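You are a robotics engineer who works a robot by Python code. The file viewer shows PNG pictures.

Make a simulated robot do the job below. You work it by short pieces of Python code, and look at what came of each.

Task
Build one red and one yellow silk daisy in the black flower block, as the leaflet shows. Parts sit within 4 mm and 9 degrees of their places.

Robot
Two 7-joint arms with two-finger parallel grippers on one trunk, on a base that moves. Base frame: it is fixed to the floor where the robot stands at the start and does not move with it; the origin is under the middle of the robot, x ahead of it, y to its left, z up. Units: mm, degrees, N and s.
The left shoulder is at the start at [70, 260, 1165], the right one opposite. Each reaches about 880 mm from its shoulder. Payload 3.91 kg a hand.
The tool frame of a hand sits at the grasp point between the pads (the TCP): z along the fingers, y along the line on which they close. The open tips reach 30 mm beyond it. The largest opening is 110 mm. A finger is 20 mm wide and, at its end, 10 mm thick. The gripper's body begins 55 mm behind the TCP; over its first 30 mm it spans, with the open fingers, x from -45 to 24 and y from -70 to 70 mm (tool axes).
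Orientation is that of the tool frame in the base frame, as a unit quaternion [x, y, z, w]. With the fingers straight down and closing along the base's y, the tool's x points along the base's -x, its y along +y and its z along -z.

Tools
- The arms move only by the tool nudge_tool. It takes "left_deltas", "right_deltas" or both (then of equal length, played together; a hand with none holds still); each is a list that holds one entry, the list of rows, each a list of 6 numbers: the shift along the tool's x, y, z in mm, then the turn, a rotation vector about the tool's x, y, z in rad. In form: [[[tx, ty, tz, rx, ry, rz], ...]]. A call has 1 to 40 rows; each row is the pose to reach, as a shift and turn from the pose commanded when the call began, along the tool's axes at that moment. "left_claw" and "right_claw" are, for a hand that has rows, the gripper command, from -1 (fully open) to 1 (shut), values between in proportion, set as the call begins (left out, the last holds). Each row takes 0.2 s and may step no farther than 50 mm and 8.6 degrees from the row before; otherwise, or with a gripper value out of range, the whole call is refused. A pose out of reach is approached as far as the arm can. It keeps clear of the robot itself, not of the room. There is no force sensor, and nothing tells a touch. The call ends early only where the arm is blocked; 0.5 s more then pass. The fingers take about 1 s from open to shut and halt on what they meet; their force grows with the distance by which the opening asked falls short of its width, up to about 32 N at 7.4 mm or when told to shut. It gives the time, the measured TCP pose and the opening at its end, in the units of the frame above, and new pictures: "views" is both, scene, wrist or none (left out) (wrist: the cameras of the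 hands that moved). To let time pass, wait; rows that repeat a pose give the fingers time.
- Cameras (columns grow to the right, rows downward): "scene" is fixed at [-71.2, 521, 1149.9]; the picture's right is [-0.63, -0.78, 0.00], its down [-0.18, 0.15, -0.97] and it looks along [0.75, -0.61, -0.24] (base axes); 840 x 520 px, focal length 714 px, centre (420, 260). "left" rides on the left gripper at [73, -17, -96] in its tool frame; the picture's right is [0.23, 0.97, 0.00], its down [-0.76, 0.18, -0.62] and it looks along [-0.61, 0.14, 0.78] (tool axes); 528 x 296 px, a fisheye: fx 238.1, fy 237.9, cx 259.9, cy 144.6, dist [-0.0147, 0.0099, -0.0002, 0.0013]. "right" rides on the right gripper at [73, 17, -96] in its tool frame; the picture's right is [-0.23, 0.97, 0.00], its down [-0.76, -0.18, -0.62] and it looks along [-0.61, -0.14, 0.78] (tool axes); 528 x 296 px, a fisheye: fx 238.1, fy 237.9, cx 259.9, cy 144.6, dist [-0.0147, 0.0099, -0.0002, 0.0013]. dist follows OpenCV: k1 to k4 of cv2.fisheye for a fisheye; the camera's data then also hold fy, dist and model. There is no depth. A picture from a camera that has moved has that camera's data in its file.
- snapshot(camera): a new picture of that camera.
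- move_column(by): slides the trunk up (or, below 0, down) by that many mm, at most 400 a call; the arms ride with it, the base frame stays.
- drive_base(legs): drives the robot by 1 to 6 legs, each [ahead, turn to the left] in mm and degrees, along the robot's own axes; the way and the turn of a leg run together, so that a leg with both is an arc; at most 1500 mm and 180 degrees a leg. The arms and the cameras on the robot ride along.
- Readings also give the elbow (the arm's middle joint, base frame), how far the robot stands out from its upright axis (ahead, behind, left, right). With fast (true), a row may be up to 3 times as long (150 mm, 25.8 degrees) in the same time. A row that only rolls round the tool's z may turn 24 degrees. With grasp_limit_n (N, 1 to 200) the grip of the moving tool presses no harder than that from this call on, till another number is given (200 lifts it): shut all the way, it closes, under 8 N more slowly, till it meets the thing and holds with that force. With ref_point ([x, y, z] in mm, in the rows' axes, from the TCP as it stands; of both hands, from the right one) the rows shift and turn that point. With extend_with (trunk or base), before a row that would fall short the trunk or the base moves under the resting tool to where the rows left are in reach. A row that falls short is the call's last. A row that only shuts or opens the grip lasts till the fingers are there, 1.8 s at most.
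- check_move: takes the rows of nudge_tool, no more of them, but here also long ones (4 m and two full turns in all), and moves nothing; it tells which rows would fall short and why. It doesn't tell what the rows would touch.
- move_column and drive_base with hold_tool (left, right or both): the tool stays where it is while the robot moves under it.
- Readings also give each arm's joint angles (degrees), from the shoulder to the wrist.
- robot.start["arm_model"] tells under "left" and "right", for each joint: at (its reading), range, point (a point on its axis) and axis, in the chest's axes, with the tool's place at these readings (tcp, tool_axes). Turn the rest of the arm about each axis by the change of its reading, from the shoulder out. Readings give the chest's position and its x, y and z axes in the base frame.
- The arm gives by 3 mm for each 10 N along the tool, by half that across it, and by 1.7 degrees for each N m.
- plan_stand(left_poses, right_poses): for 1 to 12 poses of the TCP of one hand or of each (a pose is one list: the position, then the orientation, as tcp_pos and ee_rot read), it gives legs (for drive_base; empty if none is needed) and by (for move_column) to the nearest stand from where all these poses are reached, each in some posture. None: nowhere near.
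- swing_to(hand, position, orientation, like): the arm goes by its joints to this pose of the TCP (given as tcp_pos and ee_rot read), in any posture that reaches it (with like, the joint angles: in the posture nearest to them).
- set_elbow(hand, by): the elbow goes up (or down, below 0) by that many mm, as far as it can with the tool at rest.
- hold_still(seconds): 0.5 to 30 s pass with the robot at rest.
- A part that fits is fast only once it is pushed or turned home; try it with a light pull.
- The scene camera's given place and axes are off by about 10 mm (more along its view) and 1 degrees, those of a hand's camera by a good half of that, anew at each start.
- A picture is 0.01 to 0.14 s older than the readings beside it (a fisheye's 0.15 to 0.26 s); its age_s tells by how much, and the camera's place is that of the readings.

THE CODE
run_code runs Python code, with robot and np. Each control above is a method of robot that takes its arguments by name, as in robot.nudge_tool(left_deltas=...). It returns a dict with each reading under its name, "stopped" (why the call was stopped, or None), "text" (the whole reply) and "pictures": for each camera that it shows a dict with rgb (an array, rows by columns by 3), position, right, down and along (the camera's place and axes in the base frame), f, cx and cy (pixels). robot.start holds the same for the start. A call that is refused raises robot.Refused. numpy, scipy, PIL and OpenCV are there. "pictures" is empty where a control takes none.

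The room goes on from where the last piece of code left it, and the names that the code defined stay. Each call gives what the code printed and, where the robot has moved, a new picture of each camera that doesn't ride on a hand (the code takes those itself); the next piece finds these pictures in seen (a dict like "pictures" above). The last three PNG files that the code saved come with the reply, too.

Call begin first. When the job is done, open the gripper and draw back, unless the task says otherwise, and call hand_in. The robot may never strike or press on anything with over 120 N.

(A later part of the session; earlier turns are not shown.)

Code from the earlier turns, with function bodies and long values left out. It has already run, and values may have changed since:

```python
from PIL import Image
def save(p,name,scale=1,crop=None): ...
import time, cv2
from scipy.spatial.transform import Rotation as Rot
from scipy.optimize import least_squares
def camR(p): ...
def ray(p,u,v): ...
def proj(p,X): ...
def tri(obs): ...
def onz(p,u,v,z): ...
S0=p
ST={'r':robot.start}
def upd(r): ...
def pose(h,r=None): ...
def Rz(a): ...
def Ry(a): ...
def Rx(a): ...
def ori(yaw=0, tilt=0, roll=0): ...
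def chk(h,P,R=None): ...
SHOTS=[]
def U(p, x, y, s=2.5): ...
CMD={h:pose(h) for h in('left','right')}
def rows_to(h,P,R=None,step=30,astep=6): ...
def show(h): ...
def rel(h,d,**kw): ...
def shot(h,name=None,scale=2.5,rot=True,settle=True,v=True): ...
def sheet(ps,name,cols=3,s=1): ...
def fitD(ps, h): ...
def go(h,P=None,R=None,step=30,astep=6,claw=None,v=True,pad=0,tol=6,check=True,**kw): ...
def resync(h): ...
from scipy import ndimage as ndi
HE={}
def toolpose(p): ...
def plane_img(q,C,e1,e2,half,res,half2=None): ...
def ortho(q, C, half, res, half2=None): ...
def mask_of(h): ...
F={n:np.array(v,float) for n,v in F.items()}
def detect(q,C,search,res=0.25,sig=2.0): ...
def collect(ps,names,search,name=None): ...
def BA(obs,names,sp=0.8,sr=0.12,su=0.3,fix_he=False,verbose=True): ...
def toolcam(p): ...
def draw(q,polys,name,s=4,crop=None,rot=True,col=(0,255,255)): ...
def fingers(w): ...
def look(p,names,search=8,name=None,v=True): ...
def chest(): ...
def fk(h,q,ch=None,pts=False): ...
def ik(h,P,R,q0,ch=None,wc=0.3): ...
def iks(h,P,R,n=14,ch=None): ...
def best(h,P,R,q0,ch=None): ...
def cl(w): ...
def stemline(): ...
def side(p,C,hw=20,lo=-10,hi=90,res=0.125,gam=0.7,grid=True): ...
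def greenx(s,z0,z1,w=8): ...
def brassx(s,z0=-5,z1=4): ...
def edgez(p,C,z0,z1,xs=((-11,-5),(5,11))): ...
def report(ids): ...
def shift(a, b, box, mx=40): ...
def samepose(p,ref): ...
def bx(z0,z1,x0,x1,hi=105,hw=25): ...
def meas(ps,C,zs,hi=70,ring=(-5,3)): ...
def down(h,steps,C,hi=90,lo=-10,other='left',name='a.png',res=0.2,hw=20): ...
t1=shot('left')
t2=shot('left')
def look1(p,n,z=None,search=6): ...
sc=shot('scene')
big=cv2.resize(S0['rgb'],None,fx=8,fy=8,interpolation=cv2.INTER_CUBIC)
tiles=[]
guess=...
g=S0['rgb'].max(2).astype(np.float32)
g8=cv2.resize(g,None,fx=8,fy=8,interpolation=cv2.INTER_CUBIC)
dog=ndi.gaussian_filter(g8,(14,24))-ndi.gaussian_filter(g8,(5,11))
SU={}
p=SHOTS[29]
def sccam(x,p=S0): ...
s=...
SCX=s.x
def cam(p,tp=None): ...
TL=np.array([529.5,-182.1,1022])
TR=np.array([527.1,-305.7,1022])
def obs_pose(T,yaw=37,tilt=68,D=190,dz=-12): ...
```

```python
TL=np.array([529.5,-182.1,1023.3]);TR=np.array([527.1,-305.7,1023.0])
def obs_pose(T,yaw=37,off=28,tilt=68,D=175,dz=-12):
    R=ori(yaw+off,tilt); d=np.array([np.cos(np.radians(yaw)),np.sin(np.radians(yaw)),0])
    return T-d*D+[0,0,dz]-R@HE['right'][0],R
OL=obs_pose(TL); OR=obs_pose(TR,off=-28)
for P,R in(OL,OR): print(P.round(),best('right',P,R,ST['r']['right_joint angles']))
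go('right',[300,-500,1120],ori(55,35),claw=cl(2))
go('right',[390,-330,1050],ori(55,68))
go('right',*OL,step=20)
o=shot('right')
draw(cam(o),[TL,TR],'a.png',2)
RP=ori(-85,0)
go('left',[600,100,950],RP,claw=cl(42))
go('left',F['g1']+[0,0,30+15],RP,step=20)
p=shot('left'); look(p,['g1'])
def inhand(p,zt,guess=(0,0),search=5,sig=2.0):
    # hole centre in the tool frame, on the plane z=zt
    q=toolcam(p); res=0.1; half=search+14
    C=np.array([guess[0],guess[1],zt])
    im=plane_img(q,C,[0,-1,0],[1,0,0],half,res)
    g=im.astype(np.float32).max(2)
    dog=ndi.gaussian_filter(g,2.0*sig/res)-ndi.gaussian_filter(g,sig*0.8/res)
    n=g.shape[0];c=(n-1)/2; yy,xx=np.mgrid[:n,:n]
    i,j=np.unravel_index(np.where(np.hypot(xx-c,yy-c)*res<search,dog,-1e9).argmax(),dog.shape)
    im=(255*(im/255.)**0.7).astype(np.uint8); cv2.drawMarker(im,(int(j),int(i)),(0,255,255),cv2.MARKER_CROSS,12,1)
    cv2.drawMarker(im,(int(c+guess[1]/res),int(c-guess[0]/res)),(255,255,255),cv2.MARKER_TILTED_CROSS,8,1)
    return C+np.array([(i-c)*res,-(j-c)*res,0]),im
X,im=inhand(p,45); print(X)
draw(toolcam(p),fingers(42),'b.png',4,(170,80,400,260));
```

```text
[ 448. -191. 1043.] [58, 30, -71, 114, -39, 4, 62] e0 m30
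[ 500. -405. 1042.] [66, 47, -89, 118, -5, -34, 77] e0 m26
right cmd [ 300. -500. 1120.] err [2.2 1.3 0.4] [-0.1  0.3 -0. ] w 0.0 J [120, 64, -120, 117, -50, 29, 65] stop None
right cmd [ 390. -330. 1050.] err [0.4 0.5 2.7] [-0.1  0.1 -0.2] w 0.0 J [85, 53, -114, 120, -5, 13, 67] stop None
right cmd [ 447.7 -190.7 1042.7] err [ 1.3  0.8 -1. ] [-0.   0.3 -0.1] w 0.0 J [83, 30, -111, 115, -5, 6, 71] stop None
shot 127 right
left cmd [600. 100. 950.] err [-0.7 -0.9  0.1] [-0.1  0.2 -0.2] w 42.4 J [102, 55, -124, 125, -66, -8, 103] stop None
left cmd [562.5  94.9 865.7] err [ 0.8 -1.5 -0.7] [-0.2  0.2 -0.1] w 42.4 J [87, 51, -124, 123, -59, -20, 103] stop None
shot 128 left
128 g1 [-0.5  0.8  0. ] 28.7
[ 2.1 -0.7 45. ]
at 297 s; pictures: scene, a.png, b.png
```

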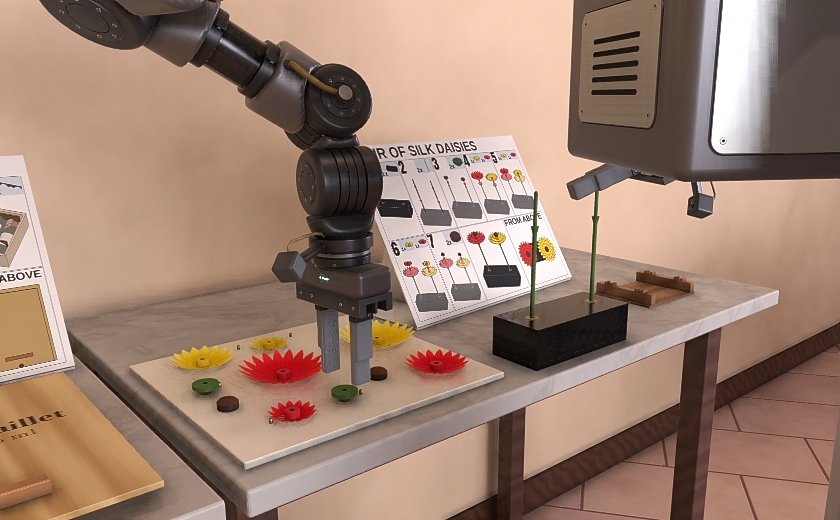

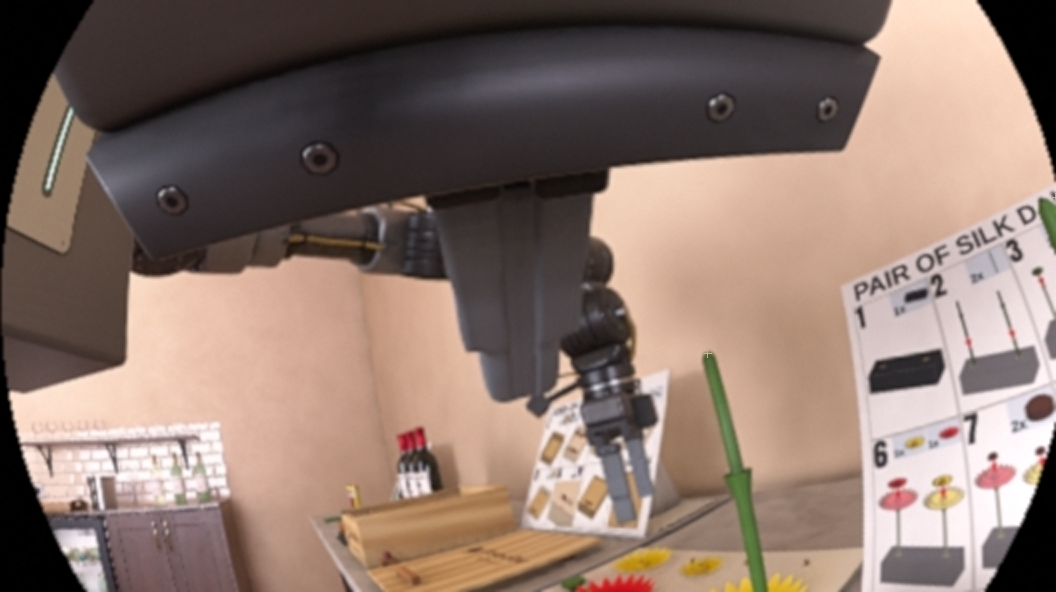

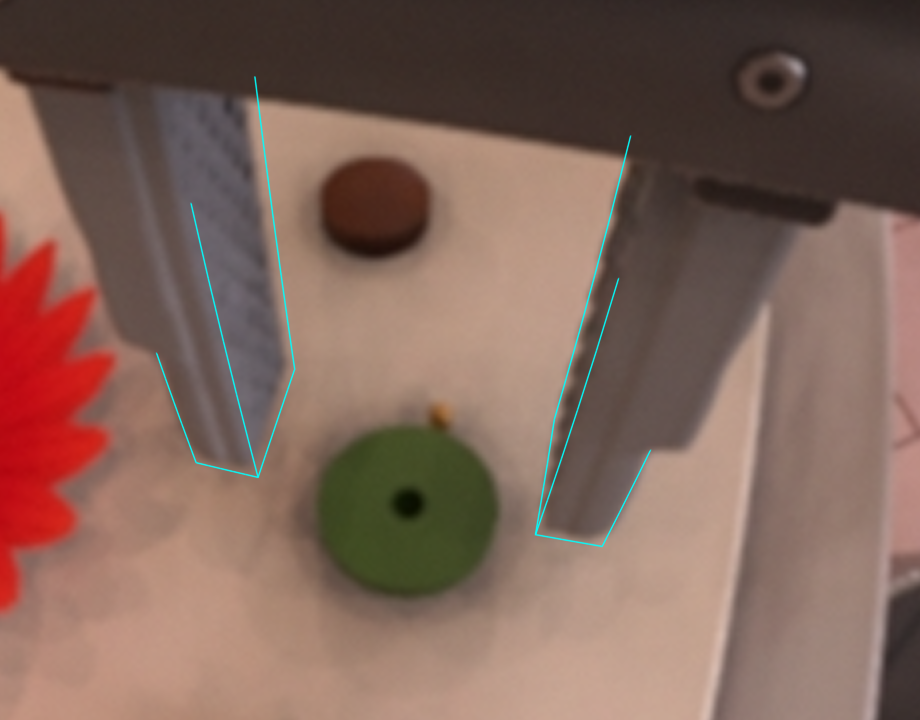

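```python
def trel(h,d,**kw): return rel(h,CMD[h][1]@np.array(d,float),**kw)
trel('left',[1.8,-0.7,21.7],step=6)
p1=shot('left'); X1,i1=inhand(p1,23.3); print(X1)
go('left',claw=1,pad=5)
p2=shot('left'); X2,i2=inhand(p2,23.3); print(X2)
rel('left',[0,0,30],step=6)
p3=shot('left'); X3,i3=inhand(p3,23.3); print(X3)
Image.fromarray(np.hstack([i1,i2,i3])).save('a.png')
sc=shot('scene'); Image.fromarray(side(sc,CMD['left'][0]-[0,0,30],hw=40,lo=-40,hi=40)['im']).save('b.png')
```

```text
left cmd [561.6  96.6 844. ] err [ 0.8 -1.3  0.4] [-0.2  0.2 -0.1] w 42.4 J [84, 51, -124, 120, -57, -22, 101] stop None
shot 129 left
[ 0.3 -0.3 23.3]
left cmd [561.6  96.6 844. ] err [ 1.2 -1.2  0.1] [-0.1  0.2 -0.1] w 29.6 J [84, 51, -124, 120, -57, -22, 101] stop None
shot 130 left
[ 0.3  0.2 23.3]
left cmd [561.6  96.6 874. ] err [ 1.   0.4 -0.3] [-0.1  0.2 -0.1] w 29.6 J [88, 52, -122, 124, -61, -20, 104] stop None
shot 131 left
[ 0.3  0.1 23.3]
shot 132 scene
at 304 s; pictures: scene, a.png, b.png
```

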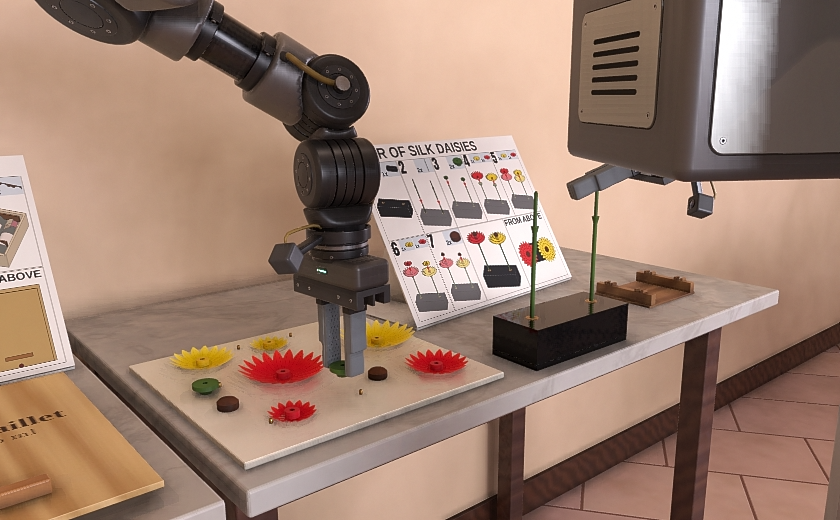

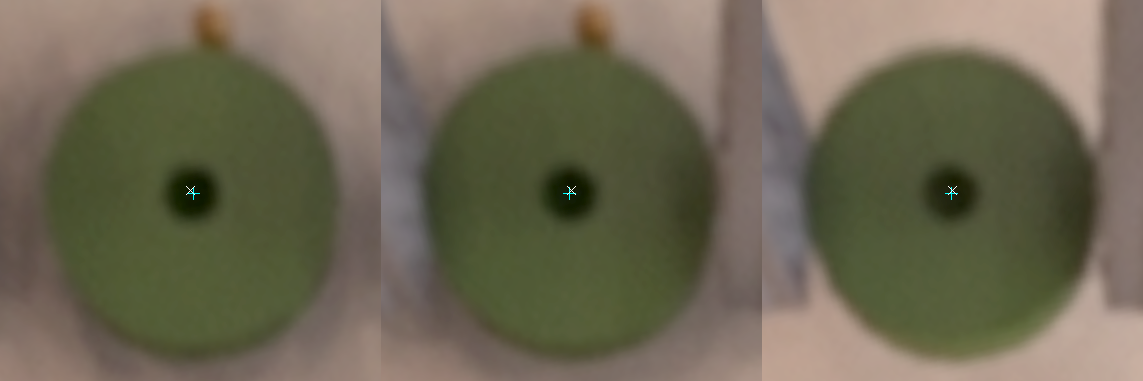

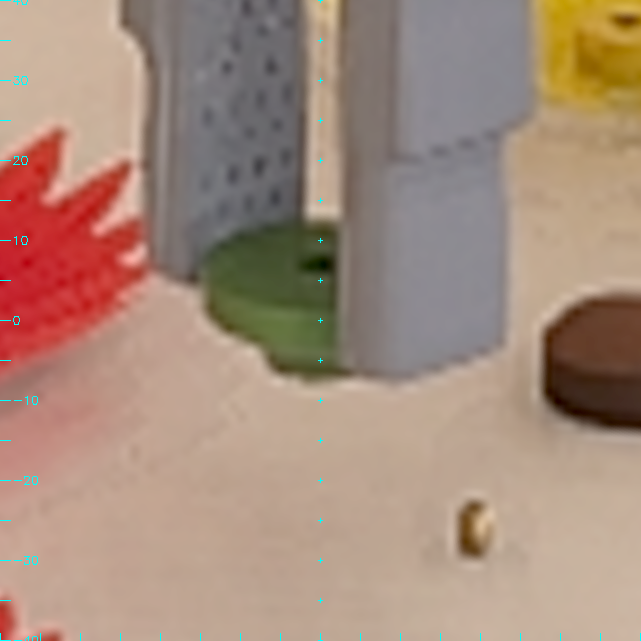

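```python
from scipy.spatial import cKDTree
def boxpts(x0,x1,y0,y1,z0,z1,s=7):
    g=np.stack(np.meshgrid(*[np.linspace(a,b,max(2,int((b-a)/s)+1)) for a,b in((x0,x1),(y0,y1),(z0,z1))],indexing='ij'),-1)
    m=np.ones(g.shape[:3],bool); m[1:-1,1:-1,1:-1]=False
    return g[m]
def handpts(h,P,R,w=30):
    cy=17 if h=='right' else -17
    B=np.vstack([boxpts(-10,10,-w/2-17,w/2+17,-55,30),boxpts(-45,24,-70,70,-85,-55),boxpts(-48,35,-65,65,-135,-85),boxpts(-48,48,-48,48,-260,-135),boxpts(55,105,cy-25,cy+25,-135,-82)])
    return B@R.T+P
def flowerpts(T):
    a=np.linspace(0,2*np.pi,50)
    return np.vstack([np.c_[T[0]+r*np.cos(a),T[1]+r*np.sin(a),np.full(50,z)] for r,z in((57,1005),(57,1015),(40,1015),(26,1020),(12,1030),(30,990))]+[np.c_[np.full(25,T[0]),np.full(25,T[1]),np.linspace(856,1023,25)]])
def clear(A,B): return round(float(cKDTree(A).query(B)[0].min()))
RPL=ori(-53,0)
for T,sg in((TL,1),(TR,-1)):
    for D,dz,off,tilt in((175,-12,28,68),(205,-25,24,70),(215,-25,24,70),(190,-40,24,75),(205,-25,-24,70)):
        P,R=obs_pose(T,off=sg*off,D=D,dz=dz,tilt=tilt); A=handpts('right',P,R,0)
        print(sg,D,dz,off,[clear(A,handpts('left',np.r_[T[:2],z],RPL)) for z in(1065,1014)],'flowers',clear(A,flowerpts(TL)),clear(A,flowerpts(TR)),best('right',P,R,ST['r']['right_joint angles']))
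```

```text
1 175 -12 28 [13, 1] flowers 8 26 [83, 30, -111, 116, -5, 6, 71] e0 m28
1 205 -25 24 [38, 31] flowers 18 17 [81, 36, -112, 119, -2, 4, 68] e0 m25
1 215 -25 24 [47, 35] flowers 27 22 [81, 37, -112, 120, -2, 4, 67] e0 m24
1 190 -40 24 [29, 27] flowers 7 5 [75, 35, -108, 115, 0, 7, 64] e0 m29
1 205 -25 -24 [50, 35] flowers 36 3 [68, 37, -105, 128, 17, -48, 65] e0 m16
-1 175 -12 28 [18, 11] flowers 137 23 [84, 44, -116, 119, 10, -34, 83] e0 m25
-1 205 -25 24 [50, 35] flowers 156 36 [87, 47, -126, 119, 20, -26, 78] e0 m21
-1 215 -25 24 [59, 39] flowers 163 44 [86, 49, -125, 120, 20, -25, 77] e0 m22
-1 190 -40 24 [50, 35] flowers 146 25 [75, 48, -113, 117, 21, -24, 70] e0 m27
-1 205 -25 -24 [38, 31] flowers 99 18 [85, 46, -115, 108, -3, 25, 65] e0 m32
at 304 s; pictures: none, as the robot has not moved
```

```python
OL=obs_pose(TL,off=24,D=220,dz=-20,tilt=70); OR=obs_pose(TR,off=-24,D=220,dz=-20,tilt=70)
go('right',*OL,step=15)
go('left',[580,60,1000],ori(-70,0))
go('left',[560,-60,1085],RPL)
HB=np.array([0.3,0.1,35.8])
go('left',TL+[0,0,22]-RPL@HB,RPL,step=20)
go('left',TL+[0,0,7]-RPL@HB,RPL,step=8)
def both(T,lo=-25,hi=35,hw=32,name='a.png',res=0.08):
    o=shot('right',v=False); sc=shot('scene',settle=False,v=False)
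    ss=[side(p,T,hw=hw,lo=lo,hi=hi,res=res) for p in(o,sc)]
    Image.fromarray(np.hstack([s['im'] for s in ss])).save(name)
    return ss
ss=both(TL)
for s in ss: print(s['e1'].round(2),round(s['D']),round(s['elev']))
```

```text
right cmd [ 417.8 -223.1 1038.6] err [-0.2 -0.9 -1.8] [-0.1  0.3 -0.1] w 0.0 J [81, 38, -113, 120, -2, 4, 67] stop None
left cmd [ 580.   60. 1000.] err [ 1.5 -0.1  1.8] [0.  0.3 0.1] w 29.6 J [106, 50, -117, 130, -72, -2, 130] stop None
left cmd [ 560.  -60. 1085.] err [ 3.3 -1.4 -1. ] [-0.2 -0.2 -0.2] w 29.6 J [114, 31, -112, 122, -72, 13, 159] stop None
left cmd [ 529.6 -182.4 1081.1] err [-0.3  0.3 -2.1] [-0.1 -0.2 -0.2] w 29.6 J [111, 12, -110, 106, -70, 16, 162] stop None
left cmd [ 529.6 -182.4 1066.1] err [ 0.7 -2.4 -1.5] [-0.1 -0.2 -0.2] w 29.6 J [110, 12, -110, 106, -70, 14, 162] stop None
[ 0.6 -0.8  0. ] 219 -5
[-0.76 -0.65  0.  ] 913 8
at 312 s; pictures: scene, a.png
```

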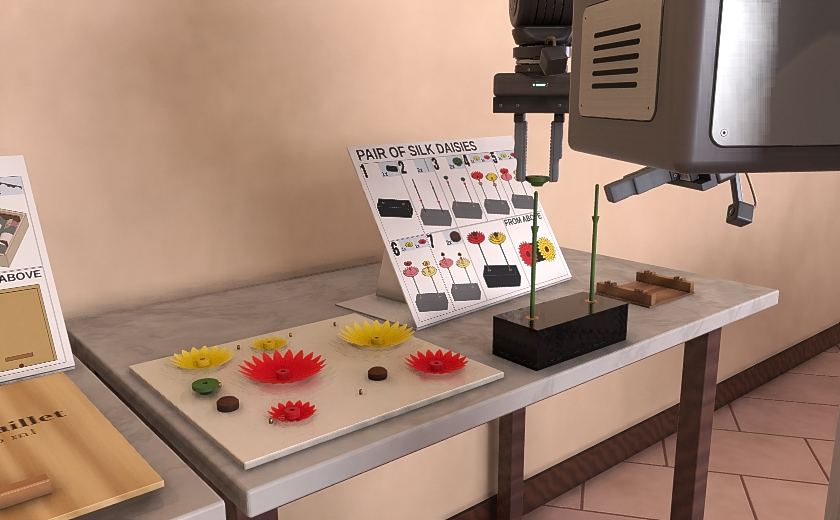

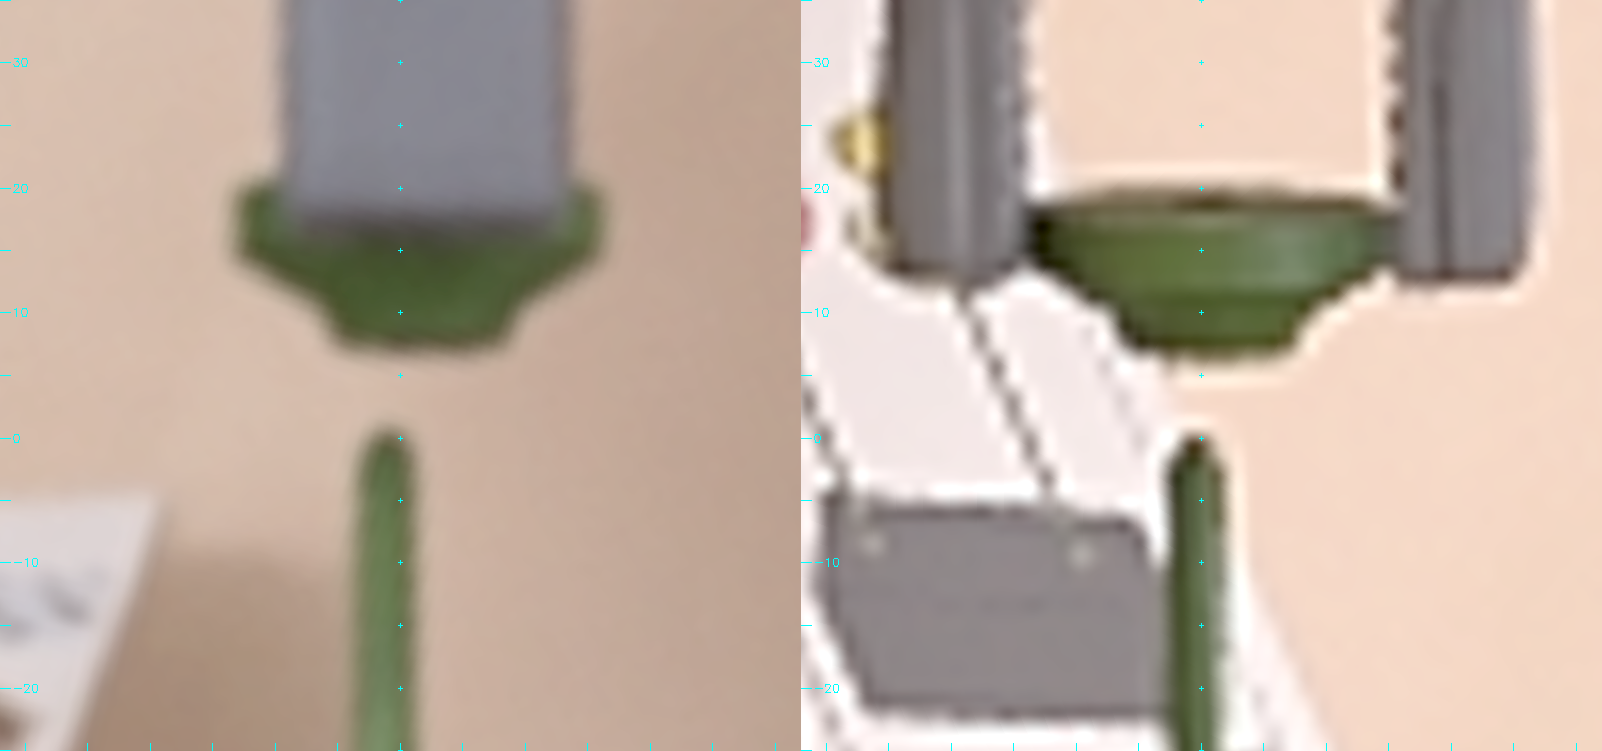

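```python
def silx(s,z0,z1,w=12,thr=105):
    a=s['raw'][int((s['hi']-z1)/s['res']):int((s['hi']-z0)/s['res'])].astype(float).mean(0)
    x=np.arange(len(a))*s['res']-s['hw']; m=(np.abs(x)<w)&(a[:,2]<thr)
    if not m.any(): return None,0
    xs=x[m]; return round(float((xs.min()+xs.max())/2),2),round(float(xs.max()-xs.min()),1)
def solve(ss,offs):
    return np.r_[np.linalg.solve(np.array([s['e1'][:2] for s in ss]),np.array(offs,float)),0]
for s in ss: print(silx(s,-7,-3,6),silx(s,8,10))
rel('left',-solve(ss,[2.7,1.1])+[0,0,-3],pad=1)
ss=both(TL)
for s in ss: print(silx(s,-7,-3,6),silx(s,5,7))
```

```text
(-1.08, 5.2) (1.64, 16.1)
(-0.4, 4.5) (0.72, 15.2)
left cmd [ 528.7 -179.7 1063.1] err [ 2.2 -1.2  0.2] [-0.1 -0.2 -0.2] w 29.6 J [110, 12, -110, 106, -70, 14, 162] stop None
(-1.32, 4.9) (-0.76, 15.1)
(-0.4, 4.5) (-0.24, 15.2)
at 313 s; pictures: scene, a.png
```

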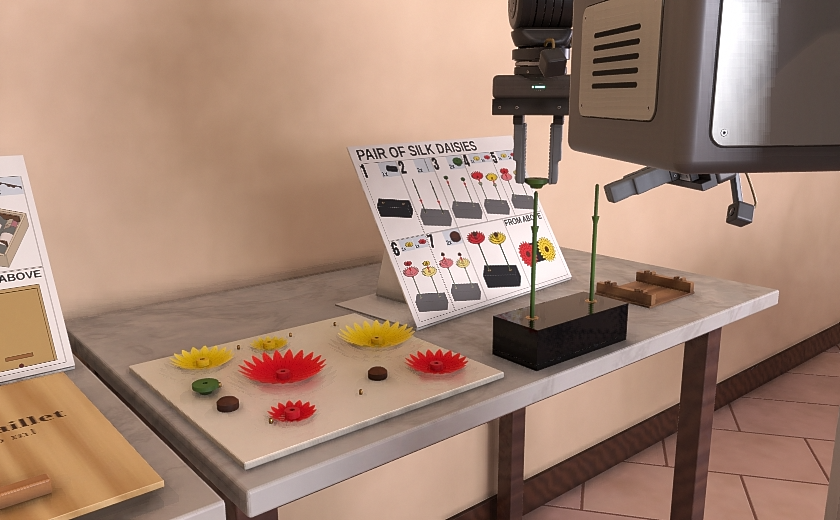

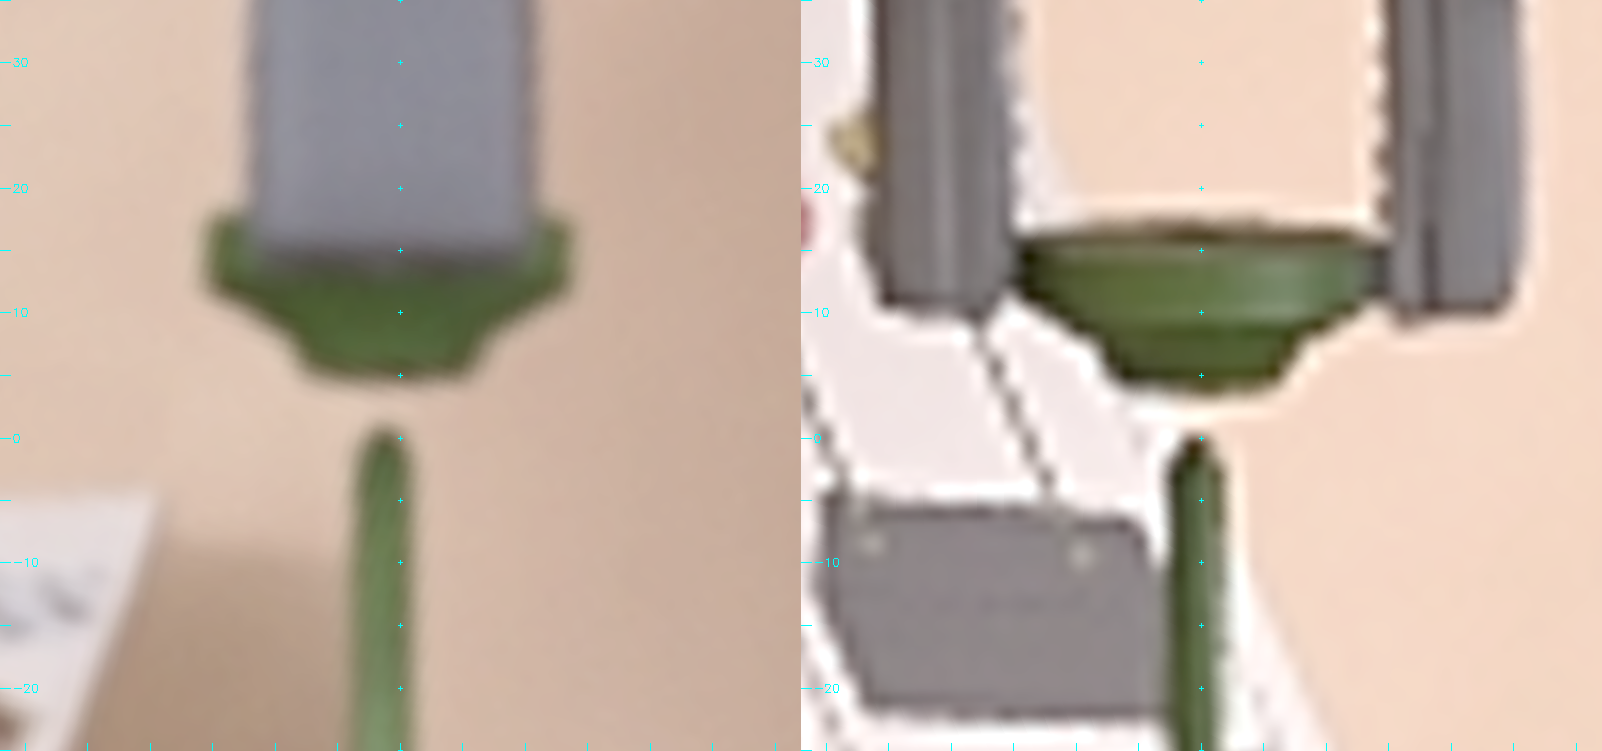

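```python
rel('left',-solve(ss,[0.45,0.15]),pad=1)
def press(steps,T,lo=-60,hi=25,hw=30,res=0.16,name='a.png'):
    A=[];B=[];ps=[]
    for dz in steps:
        if dz: rel('left',[0,0,-dz],step=2.5,v=False,tol=14)
        o=shot('right',v=False); sc=shot('scene',settle=False,v=False); show('left'); ps.append((o,sc))
        A.append(side(samepose(o,ps[0][0]),T,hw=hw,lo=lo,hi=hi,res=res)['im']); B.append(side(sc,T,hw=hw,lo=lo,hi=hi,res=res)['im'])
        cv2.putText(A[-1],f"{CMD['left'][0][2]:.1f}",(40,20),0,0.6,(255,255,255),2)
    Image.fromarray(np.vstack([np.hstack(A),np.hstack(B)])).save(name)
    return ps
ps=press([7,7,15,12],TL)
```

```text
left cmd [ 528.5 -179.3 1063.1] err [ 1.9 -1.1  0.4] [-0.1 -0.2 -0.2] w 29.6 J [110, 12, -110, 106, -70, 14, 162] stop None
left cmd [ 528.5 -179.3 1056.1] err [1.5 0.3 0.6] [-0.1 -0.2 -0.2] w 29.6 J [109, 12, -110, 106, -69, 13, 162] stop None
left cmd [ 528.5 -179.3 1049.1] err [ 0.7 -0.1  0.3] [-0.1 -0.2 -0.2] w 29.6 J [108, 12, -111, 106, -69, 12, 162] stop None
left cmd [ 528.5 -179.3 1034.1] err [ 0.3 -0.8  1.1] [-0.1 -0.2 -0.2] w 29.6 J [106, 12, -111, 106, -69, 10, 162] stop None
left cmd [ 528.5 -179.3 1022.1] err [-0.8 -0.9 -0.1] [-0.1 -0.2 -0.2] w 29.6 J [105, 11, -113, 106, -67, 9, 162] stop None
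at 320 s; pictures: scene, a.png
```

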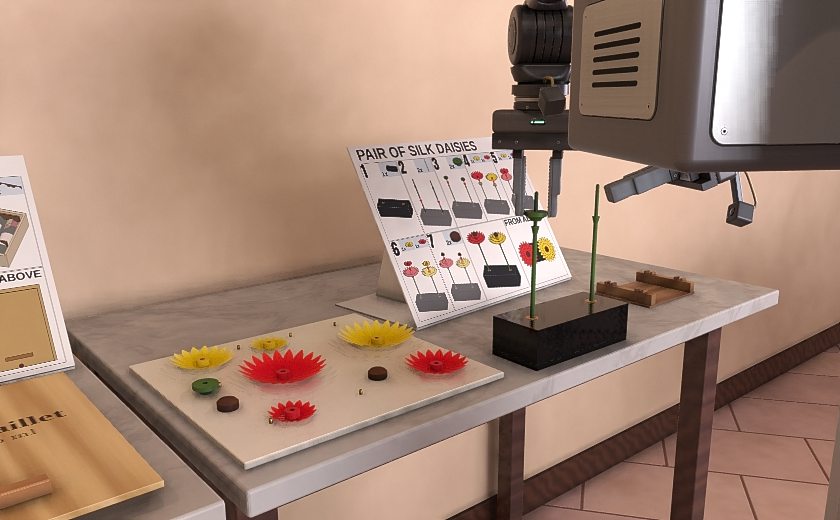

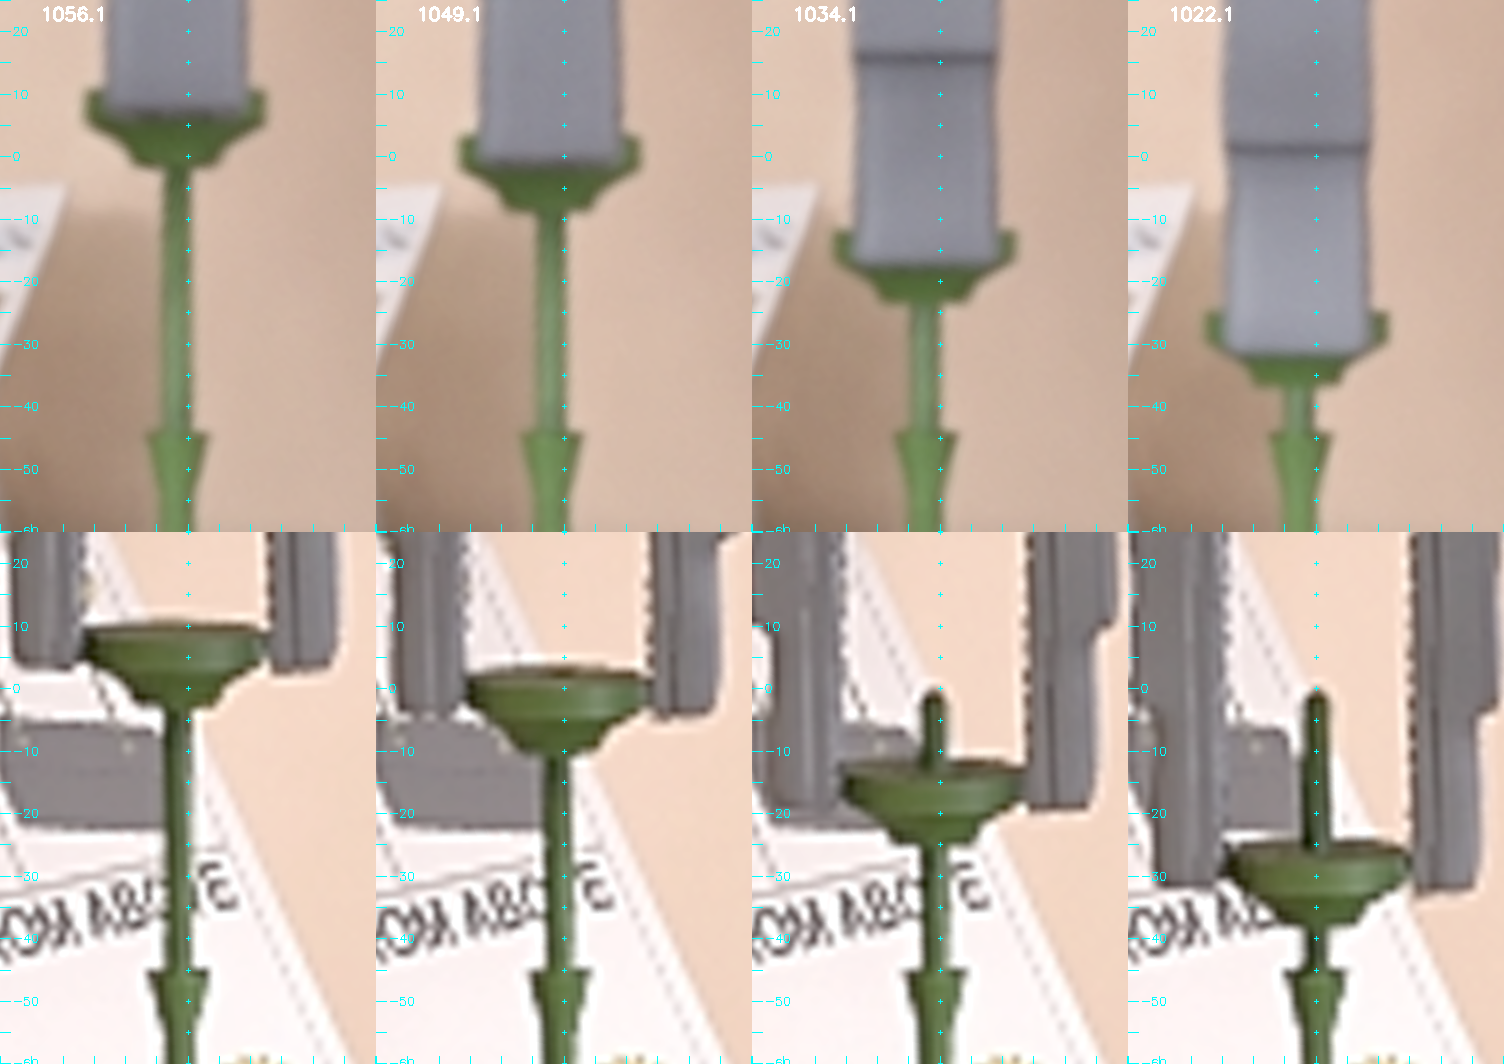

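```python
ps=press([5,3,2,2.5],TL)
```

```text
left cmd [ 528.5 -179.3 1017.1] err [ 0.2 -1.9 -1.3] [-0.1 -0.2 -0.2] w 29.6 J [105, 11, -113, 105, -67, 8, 162] stop None
left cmd [ 528.5 -179.3 1014.1] err [ 0.2 -2.2 -1.3] [-0.2 -0.3 -0.2] w 29.6 J [104, 11, -113, 105, -67, 8, 162] stop None
left cmd [ 528.5 -179.3 1012.1] err [ 0.5 -1.9  0.6] [-0.2 -0.2 -0.2] w 29.6 J [104, 11, -113, 105, -67, 8, 162] stop None
left cmd [ 528.5 -179.3 1009.6] err [-0.  -2.5  3. ] [-0.3 -0.3 -0.1] w 29.6 J [104, 11, -113, 105, -67, 8, 162] stop None
at 325 s; pictures: scene, a.png
```

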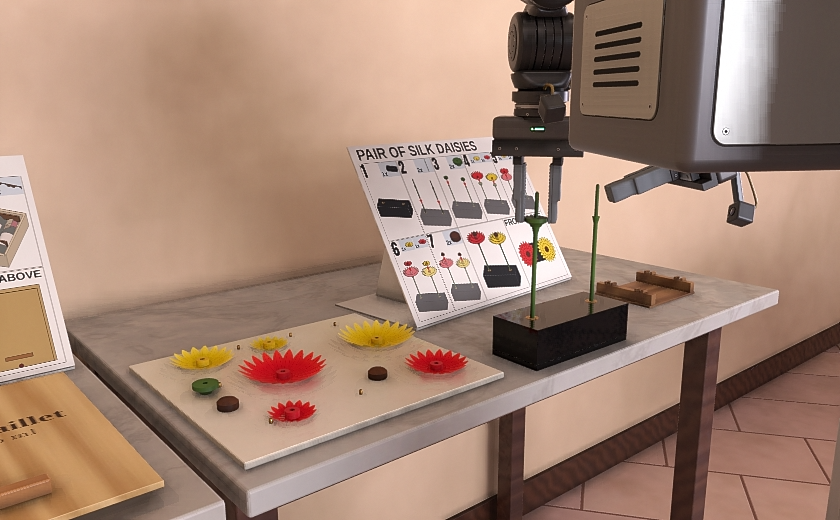

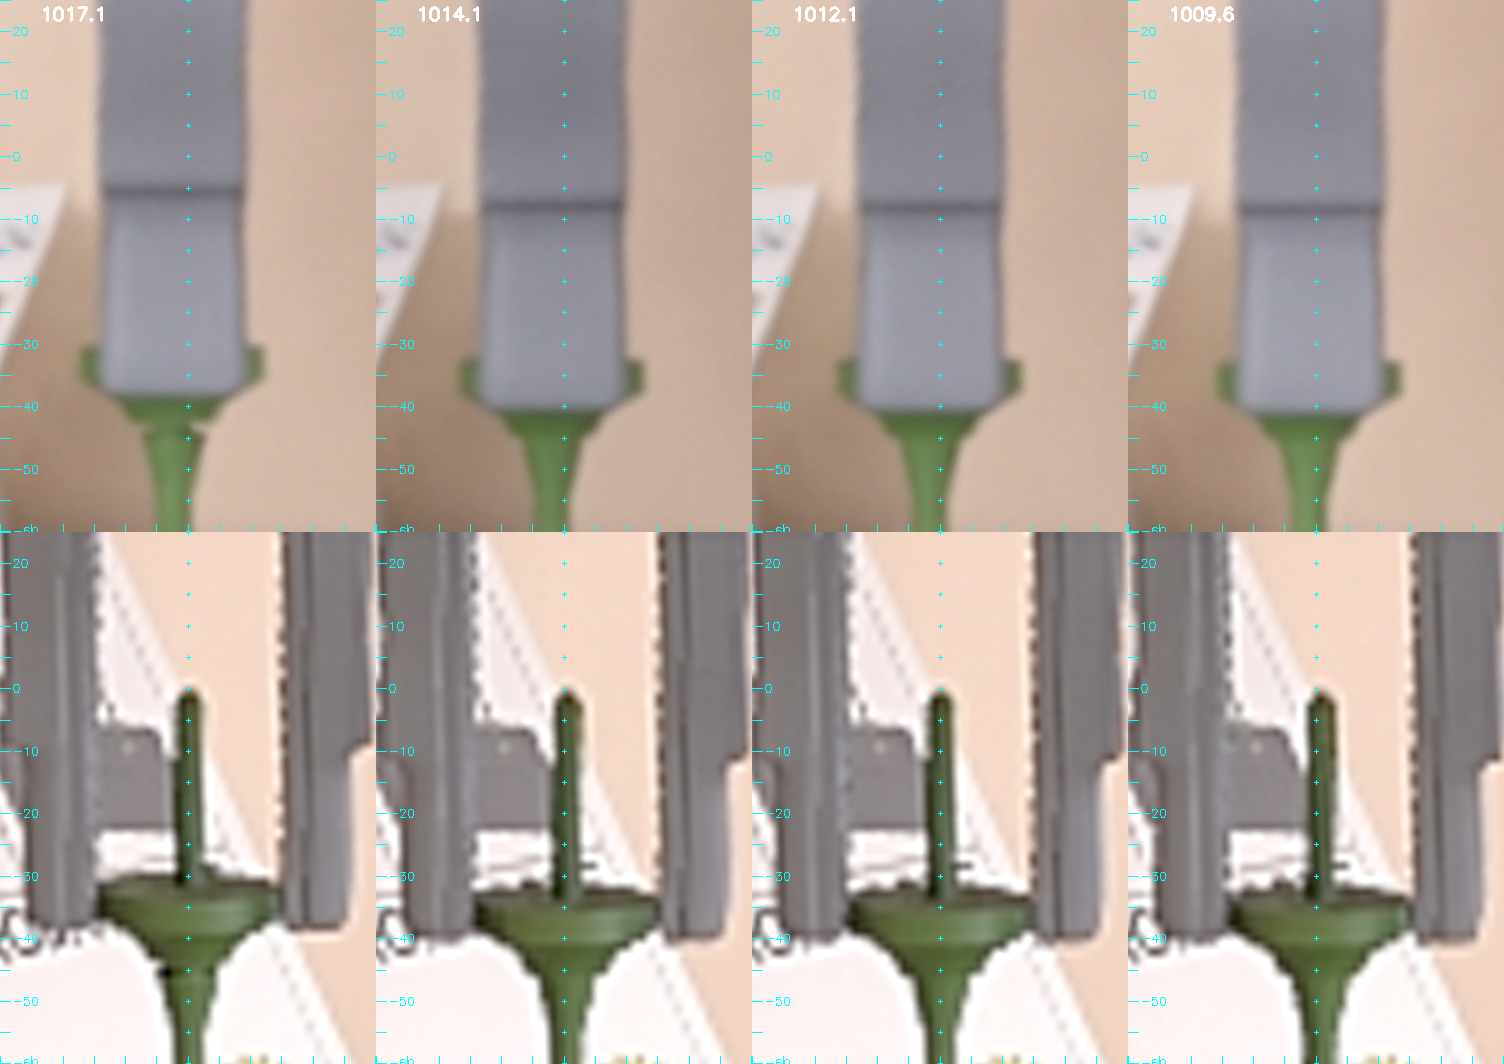

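```python
def release(w,zup=1085):
    go('left',claw=cl(w),pad=5)
    go('left',np.r_[CMD['left'][0][:2],zup],step=10)
def pathclear(h,P,R,obst):
    p0,R0_=CMD[h]; rv=Rot.from_matrix(R0_.T@R).as_rotvec(); T=cKDTree(obst)
    return round(min(float(T.query(handpts(h,p0+(np.array(P)-p0)*t,R0_@Rot.from_rotvec(rv*t).as_matrix(),ST['r'][h+'_grip_width']))[0].min()) for t in np.linspace(0,1,8)))
def observer(which):
    P,R=OL if which=='L' else OR
    if np.linalg.norm(CMD['right'][0]-P)<1: return
    obst=np.vstack([flowerpts(TL),flowerpts(TR),handpts('left',*CMD['left'])])
    M=(OL[0]+OR[0])/2+[-35,0,0]; RM=ori(37,70)
    c_=pathclear('right',M,RM,obst); assert c_>15,c_
    go('right',M,RM,v=False)
    c_=pathclear('right',P,R,obst); assert c_>15,c_
    go('right',P,R)
def pick(n,ztip,wopen,R=ori(-85,0),name='b.png',sig=2.0):
    C=F[n]; zt=ztip+30-C[2]   # top face in tool z at the grasp
    go('left',[C[0],C[1],930],R,claw=cl(wopen),v=False)
    go('left',C+[0,0,45],R,step=20,v=False)
    p=shot('left',v=False); ez=toolpose(p)[0][2]-CMD['left'][0][2]
    X,i0=inhand(p,45,sig=sig); print('hover',X,round(ez,1))
    assert np.abs(X[:2]).max()<4.5
    trel('left',[X[0],X[1],11],step=6,v=False)
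    p=shot('left',v=False); X,i1=inhand(p,34,sig=sig); print('low',X)
    assert np.abs(X[:2]).max()<2
    trel('left',[X[0],X[1],34-zt],step=3)
    p=shot('left',v=False); X,i2=inhand(p,zt,sig=sig); print('down',X)
    go('left',claw=1,pad=5)
    p=shot('left',v=False); X,i3=inhand(p,zt,sig=sig); print('shut',X)
    rel('left',[0,0,40],step=6)
    p=shot('left',v=False); X,i4=inhand(p,zt,sig=sig); print('lifted',X)
    Image.fromarray(np.hstack([cv2.resize(i,(300,300)) for i in(i0,i1,i2,i3,i4)])).save(name)
    return X
rel('left',[0,0,4],pad=1,tol=8)
release(42)
go('left',[580,-20,1085],RPL)
observer('R')
go('left',[620,100,1000],ori(-75,0))
X=pick('g2',814,42)
```

```text
left cmd [ 528.5 -179.3 1013.6] err [ 0.8 -2.3 -0.8] [-0.2 -0.2 -0.1] w 29.6 J [104, 11, -113, 105, -67, 8, 162] stop None
left cmd [ 528.5 -179.3 1013.6] err [ 1.  -2.  -0.7] [-0.2 -0.2 -0.1] w 42.7 J [104, 11, -113, 105, -67, 8, 162] stop None
left cmd [ 528.5 -179.3 1085. ] err [ 1.8 -1.7  0.3] [-0.2 -0.2 -0.1] w 42.7 J [112, 12, -109, 106, -70, 16, 162] stop None
left cmd [ 580.  -20. 1085.] err [ 3.3 -1.4  0.9] [-0.3 -0.1 -0.1] w 42.7 J [116, 37, -114, 124, -72, 13, 154] stop None
right cmd [ 462.1 -424.5 1038.3] err [ 0.5 -2.3 -1.3] [-0.   0.2  0. ] w 0.0 J [76, 53, -109, 119, 10, -24, 74] stop None
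left cmd [ 620.  100. 1000.] err [ 1.3 -2.6 -0.4] [-0.   0.2  0.1] w 42.7 J [110, 56, -123, 124, -70, 0, 112] stop None
hover [ 3.5  1.1 45. ] -0.9
low [-0.5 -1.1 34. ]
left cmd [681.8 208.3 844. ] err [ 0.8 -1.6 -0.1] [-0.3  0.1 -0.1] w 42.7 J [87, 67, -122, 100, -56, -7, 69] stop None
down [ 0.3         0.6        23.15566019]
left cmd [681.8 208.3 844. ] err [ 0.6 -1.6 -0.3] [-0.3  0.1 -0.1] w 28.4 J [87, 67, -122, 100, -56, -7, 69] stop None
shut [ 0.7         0.2        23.15566019]
left cmd [681.8 208.3 884. ] err [ 0.2 -0.8 -0.5] [-0.3  0.1 -0.1] w 28.4 J [92, 69, -119, 104, -63, -6, 70] stop None
lifted [ 0.7         0.1        23.15566019]
at 347 s; pictures: scene, b.png
```

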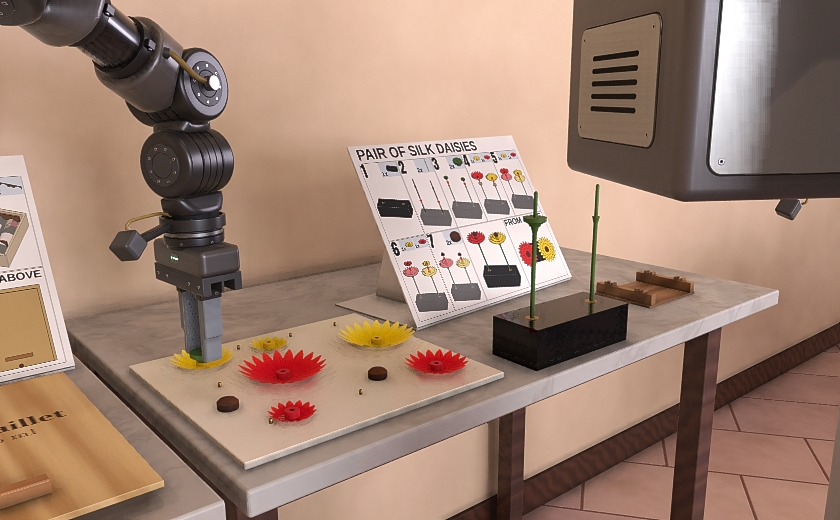

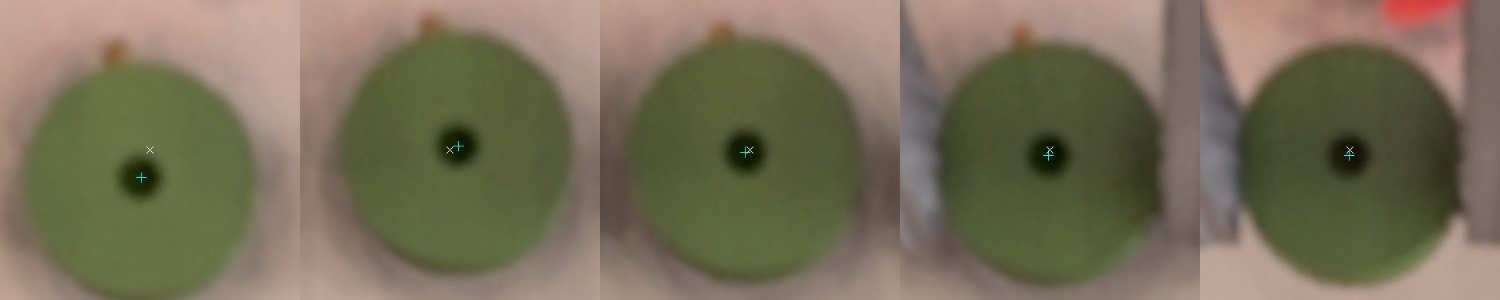

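```python
print(ST['r']['chest position'])
upd(robot.move_column(by=50))
for h in CMD: CMD[h]=(CMD[h][0]+[0,0,50],CMD[h][1])
upd(robot.hold_still(seconds=0.6)); show('left'); show('right')
go('right',*OR,step=15)
def carry(T,HB,gap=7,R=RPL):
    go('left',[640,50,1010],ori(-70,0),v=False)
    go('left',[620,-60,1100],ori(-60,0),v=False)
    if T[1]<-250: go('left',[590,-220,1100],R,v=False)
    go('left',np.r_[(T-R@HB)[:2],1092],R,step=20,v=False)
    go('left',T+[0,0,gap]-R@HB,R,step=8)
RPR=ori(-58,0)
carry(TR,np.array([X[0],X[1],35.5]),R=RPR)
ss=both(TR)
for s in ss: print(s['e1'].round(2),silx(s,-7,-3,6),silx(s,8,10))
```

```text
[71.6, -0.0, 1269.7]
left cmd [681.8 208.3 934. ] err [ 0.6 -2.3 -1.5] [-0.2  0.2 -0.1] w 28.4 J [92, 69, -119, 104, -63, -6, 70] stop None
right cmd [ 462.1 -424.5 1088.3] err [ 1.2 -2.1 -1.6] [ 0.   0.2 -0.2] w 0.0 J [78, 54, -109, 121, 8, -25, 76] stop None
right cmd [ 462.1 -424.5 1038.3] err [-0.5 -1.5 -1.5] [ 0.   0.2 -0.1] w 0.0 J [71, 52, -109, 116, 14, -22, 70] stop None
left cmd [ 527.4 -306.3 1065.5] err [-1.7 -0.4 -0.5] [-0.3  0.   0. ] w 28.4 J [103, -7, -113, 73, -70, 19, 145] stop None
[ 0.61 -0.79  0.  ] (-3.88, 4.1) (1.72, 15.8)
[-0.81 -0.59  0.  ] (0.16, 3.8) (1.08, 17.7)
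at 359 s; pictures: scene, a.png
```

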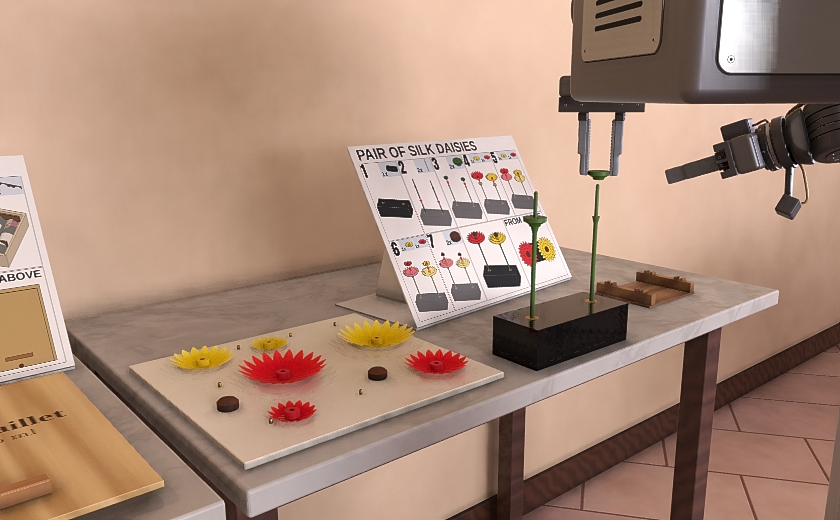

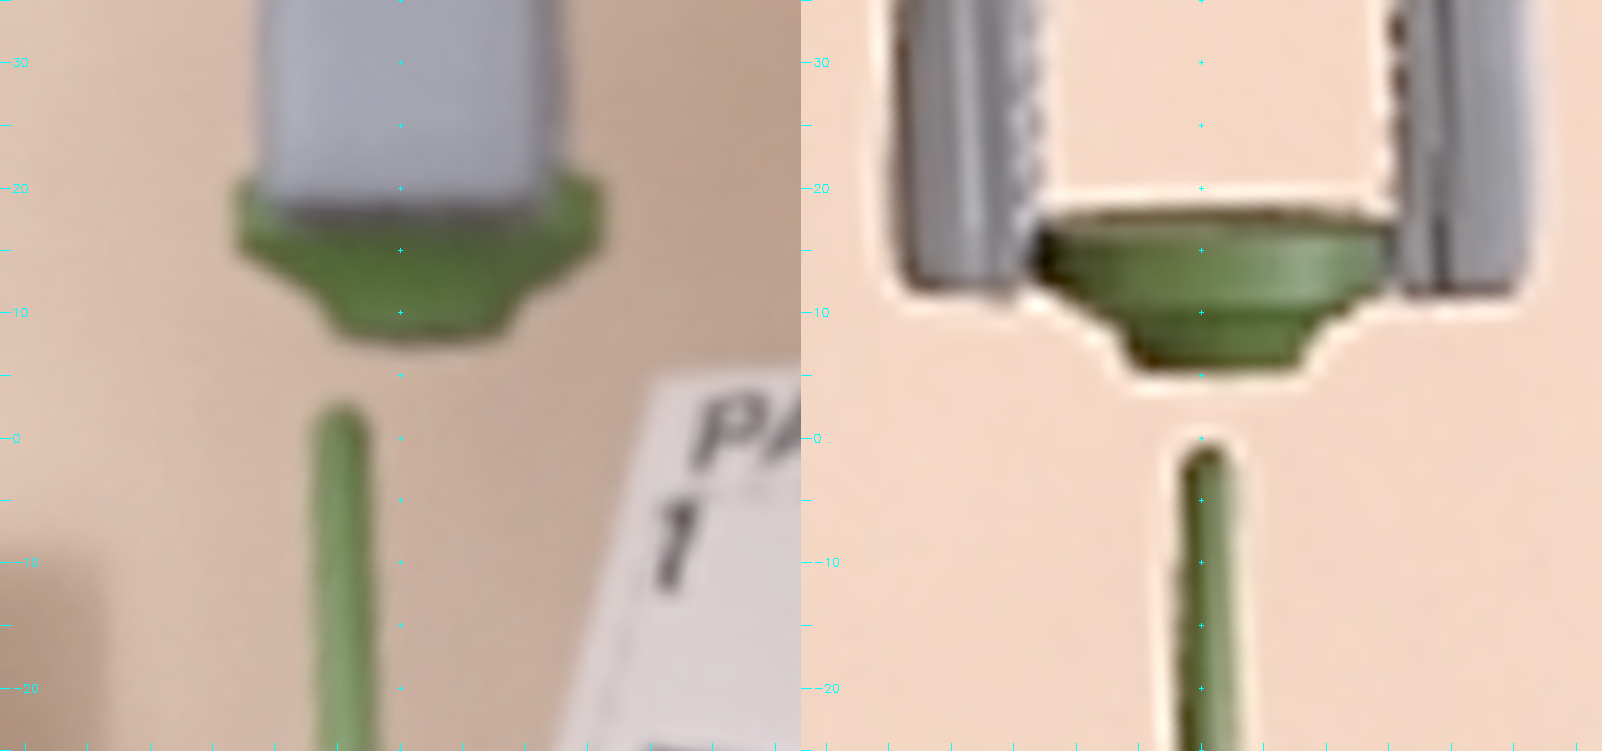

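```python
def silx(s,z0,z1,w=12,c=0.):
    a=s['raw'][int((s['hi']-z1)/s['res']):int((s['hi']-z0)/s['res'])].astype(float).mean(0)
    x=np.arange(len(a))*s['res']-s['hw']; m=np.abs(x-c)<w; a=a[m]; x=x[m]
    b=a[:,2]; lo=np.percentile(b,8); i0=b.argmin()
    k_=int(1.0/s['res']); bl,br=b[:k_].mean(),b[-k_:].mean()
    tl,tr=(bl+max(lo,70))/2,(br+max(lo,70))/2
    il=np.nonzero(b<tl)[0]; ir=np.nonzero(b<tr)[0]
    if not len(il) or not len(ir): return None,0
    return round(float((x[il[0]]+x[ir[-1]])/2),2),round(float(x[ir[-1]]-x[il[0]]),1)
for s in ss: print(silx(s,-5,-2,9),silx(s,8.5,10,14))
rel('left',-solve(ss,[6.5,0.55])+[0,0,-2],pad=1)
ss=both(TR)
for s in ss: print(silx(s,-5,-2,9),silx(s,6.5,8,16))
```

```text
(-4.6, 5.0) (1.52, 15.7)
(0.28, 4.2) (1.32, 20.2)
left cmd [ 524.  -300.8 1063.5] err [-0.4 -1.8  0.4] [-0.3  0.   0. ] w 28.1 J [103, -6, -112, 75, -70, 18, 146] stop None
(-4.48, 5.1) (-4.56, 15.2)
(0.28, 4.2) (0.16, 20.0)
at 360 s; pictures: scene, a.png
```

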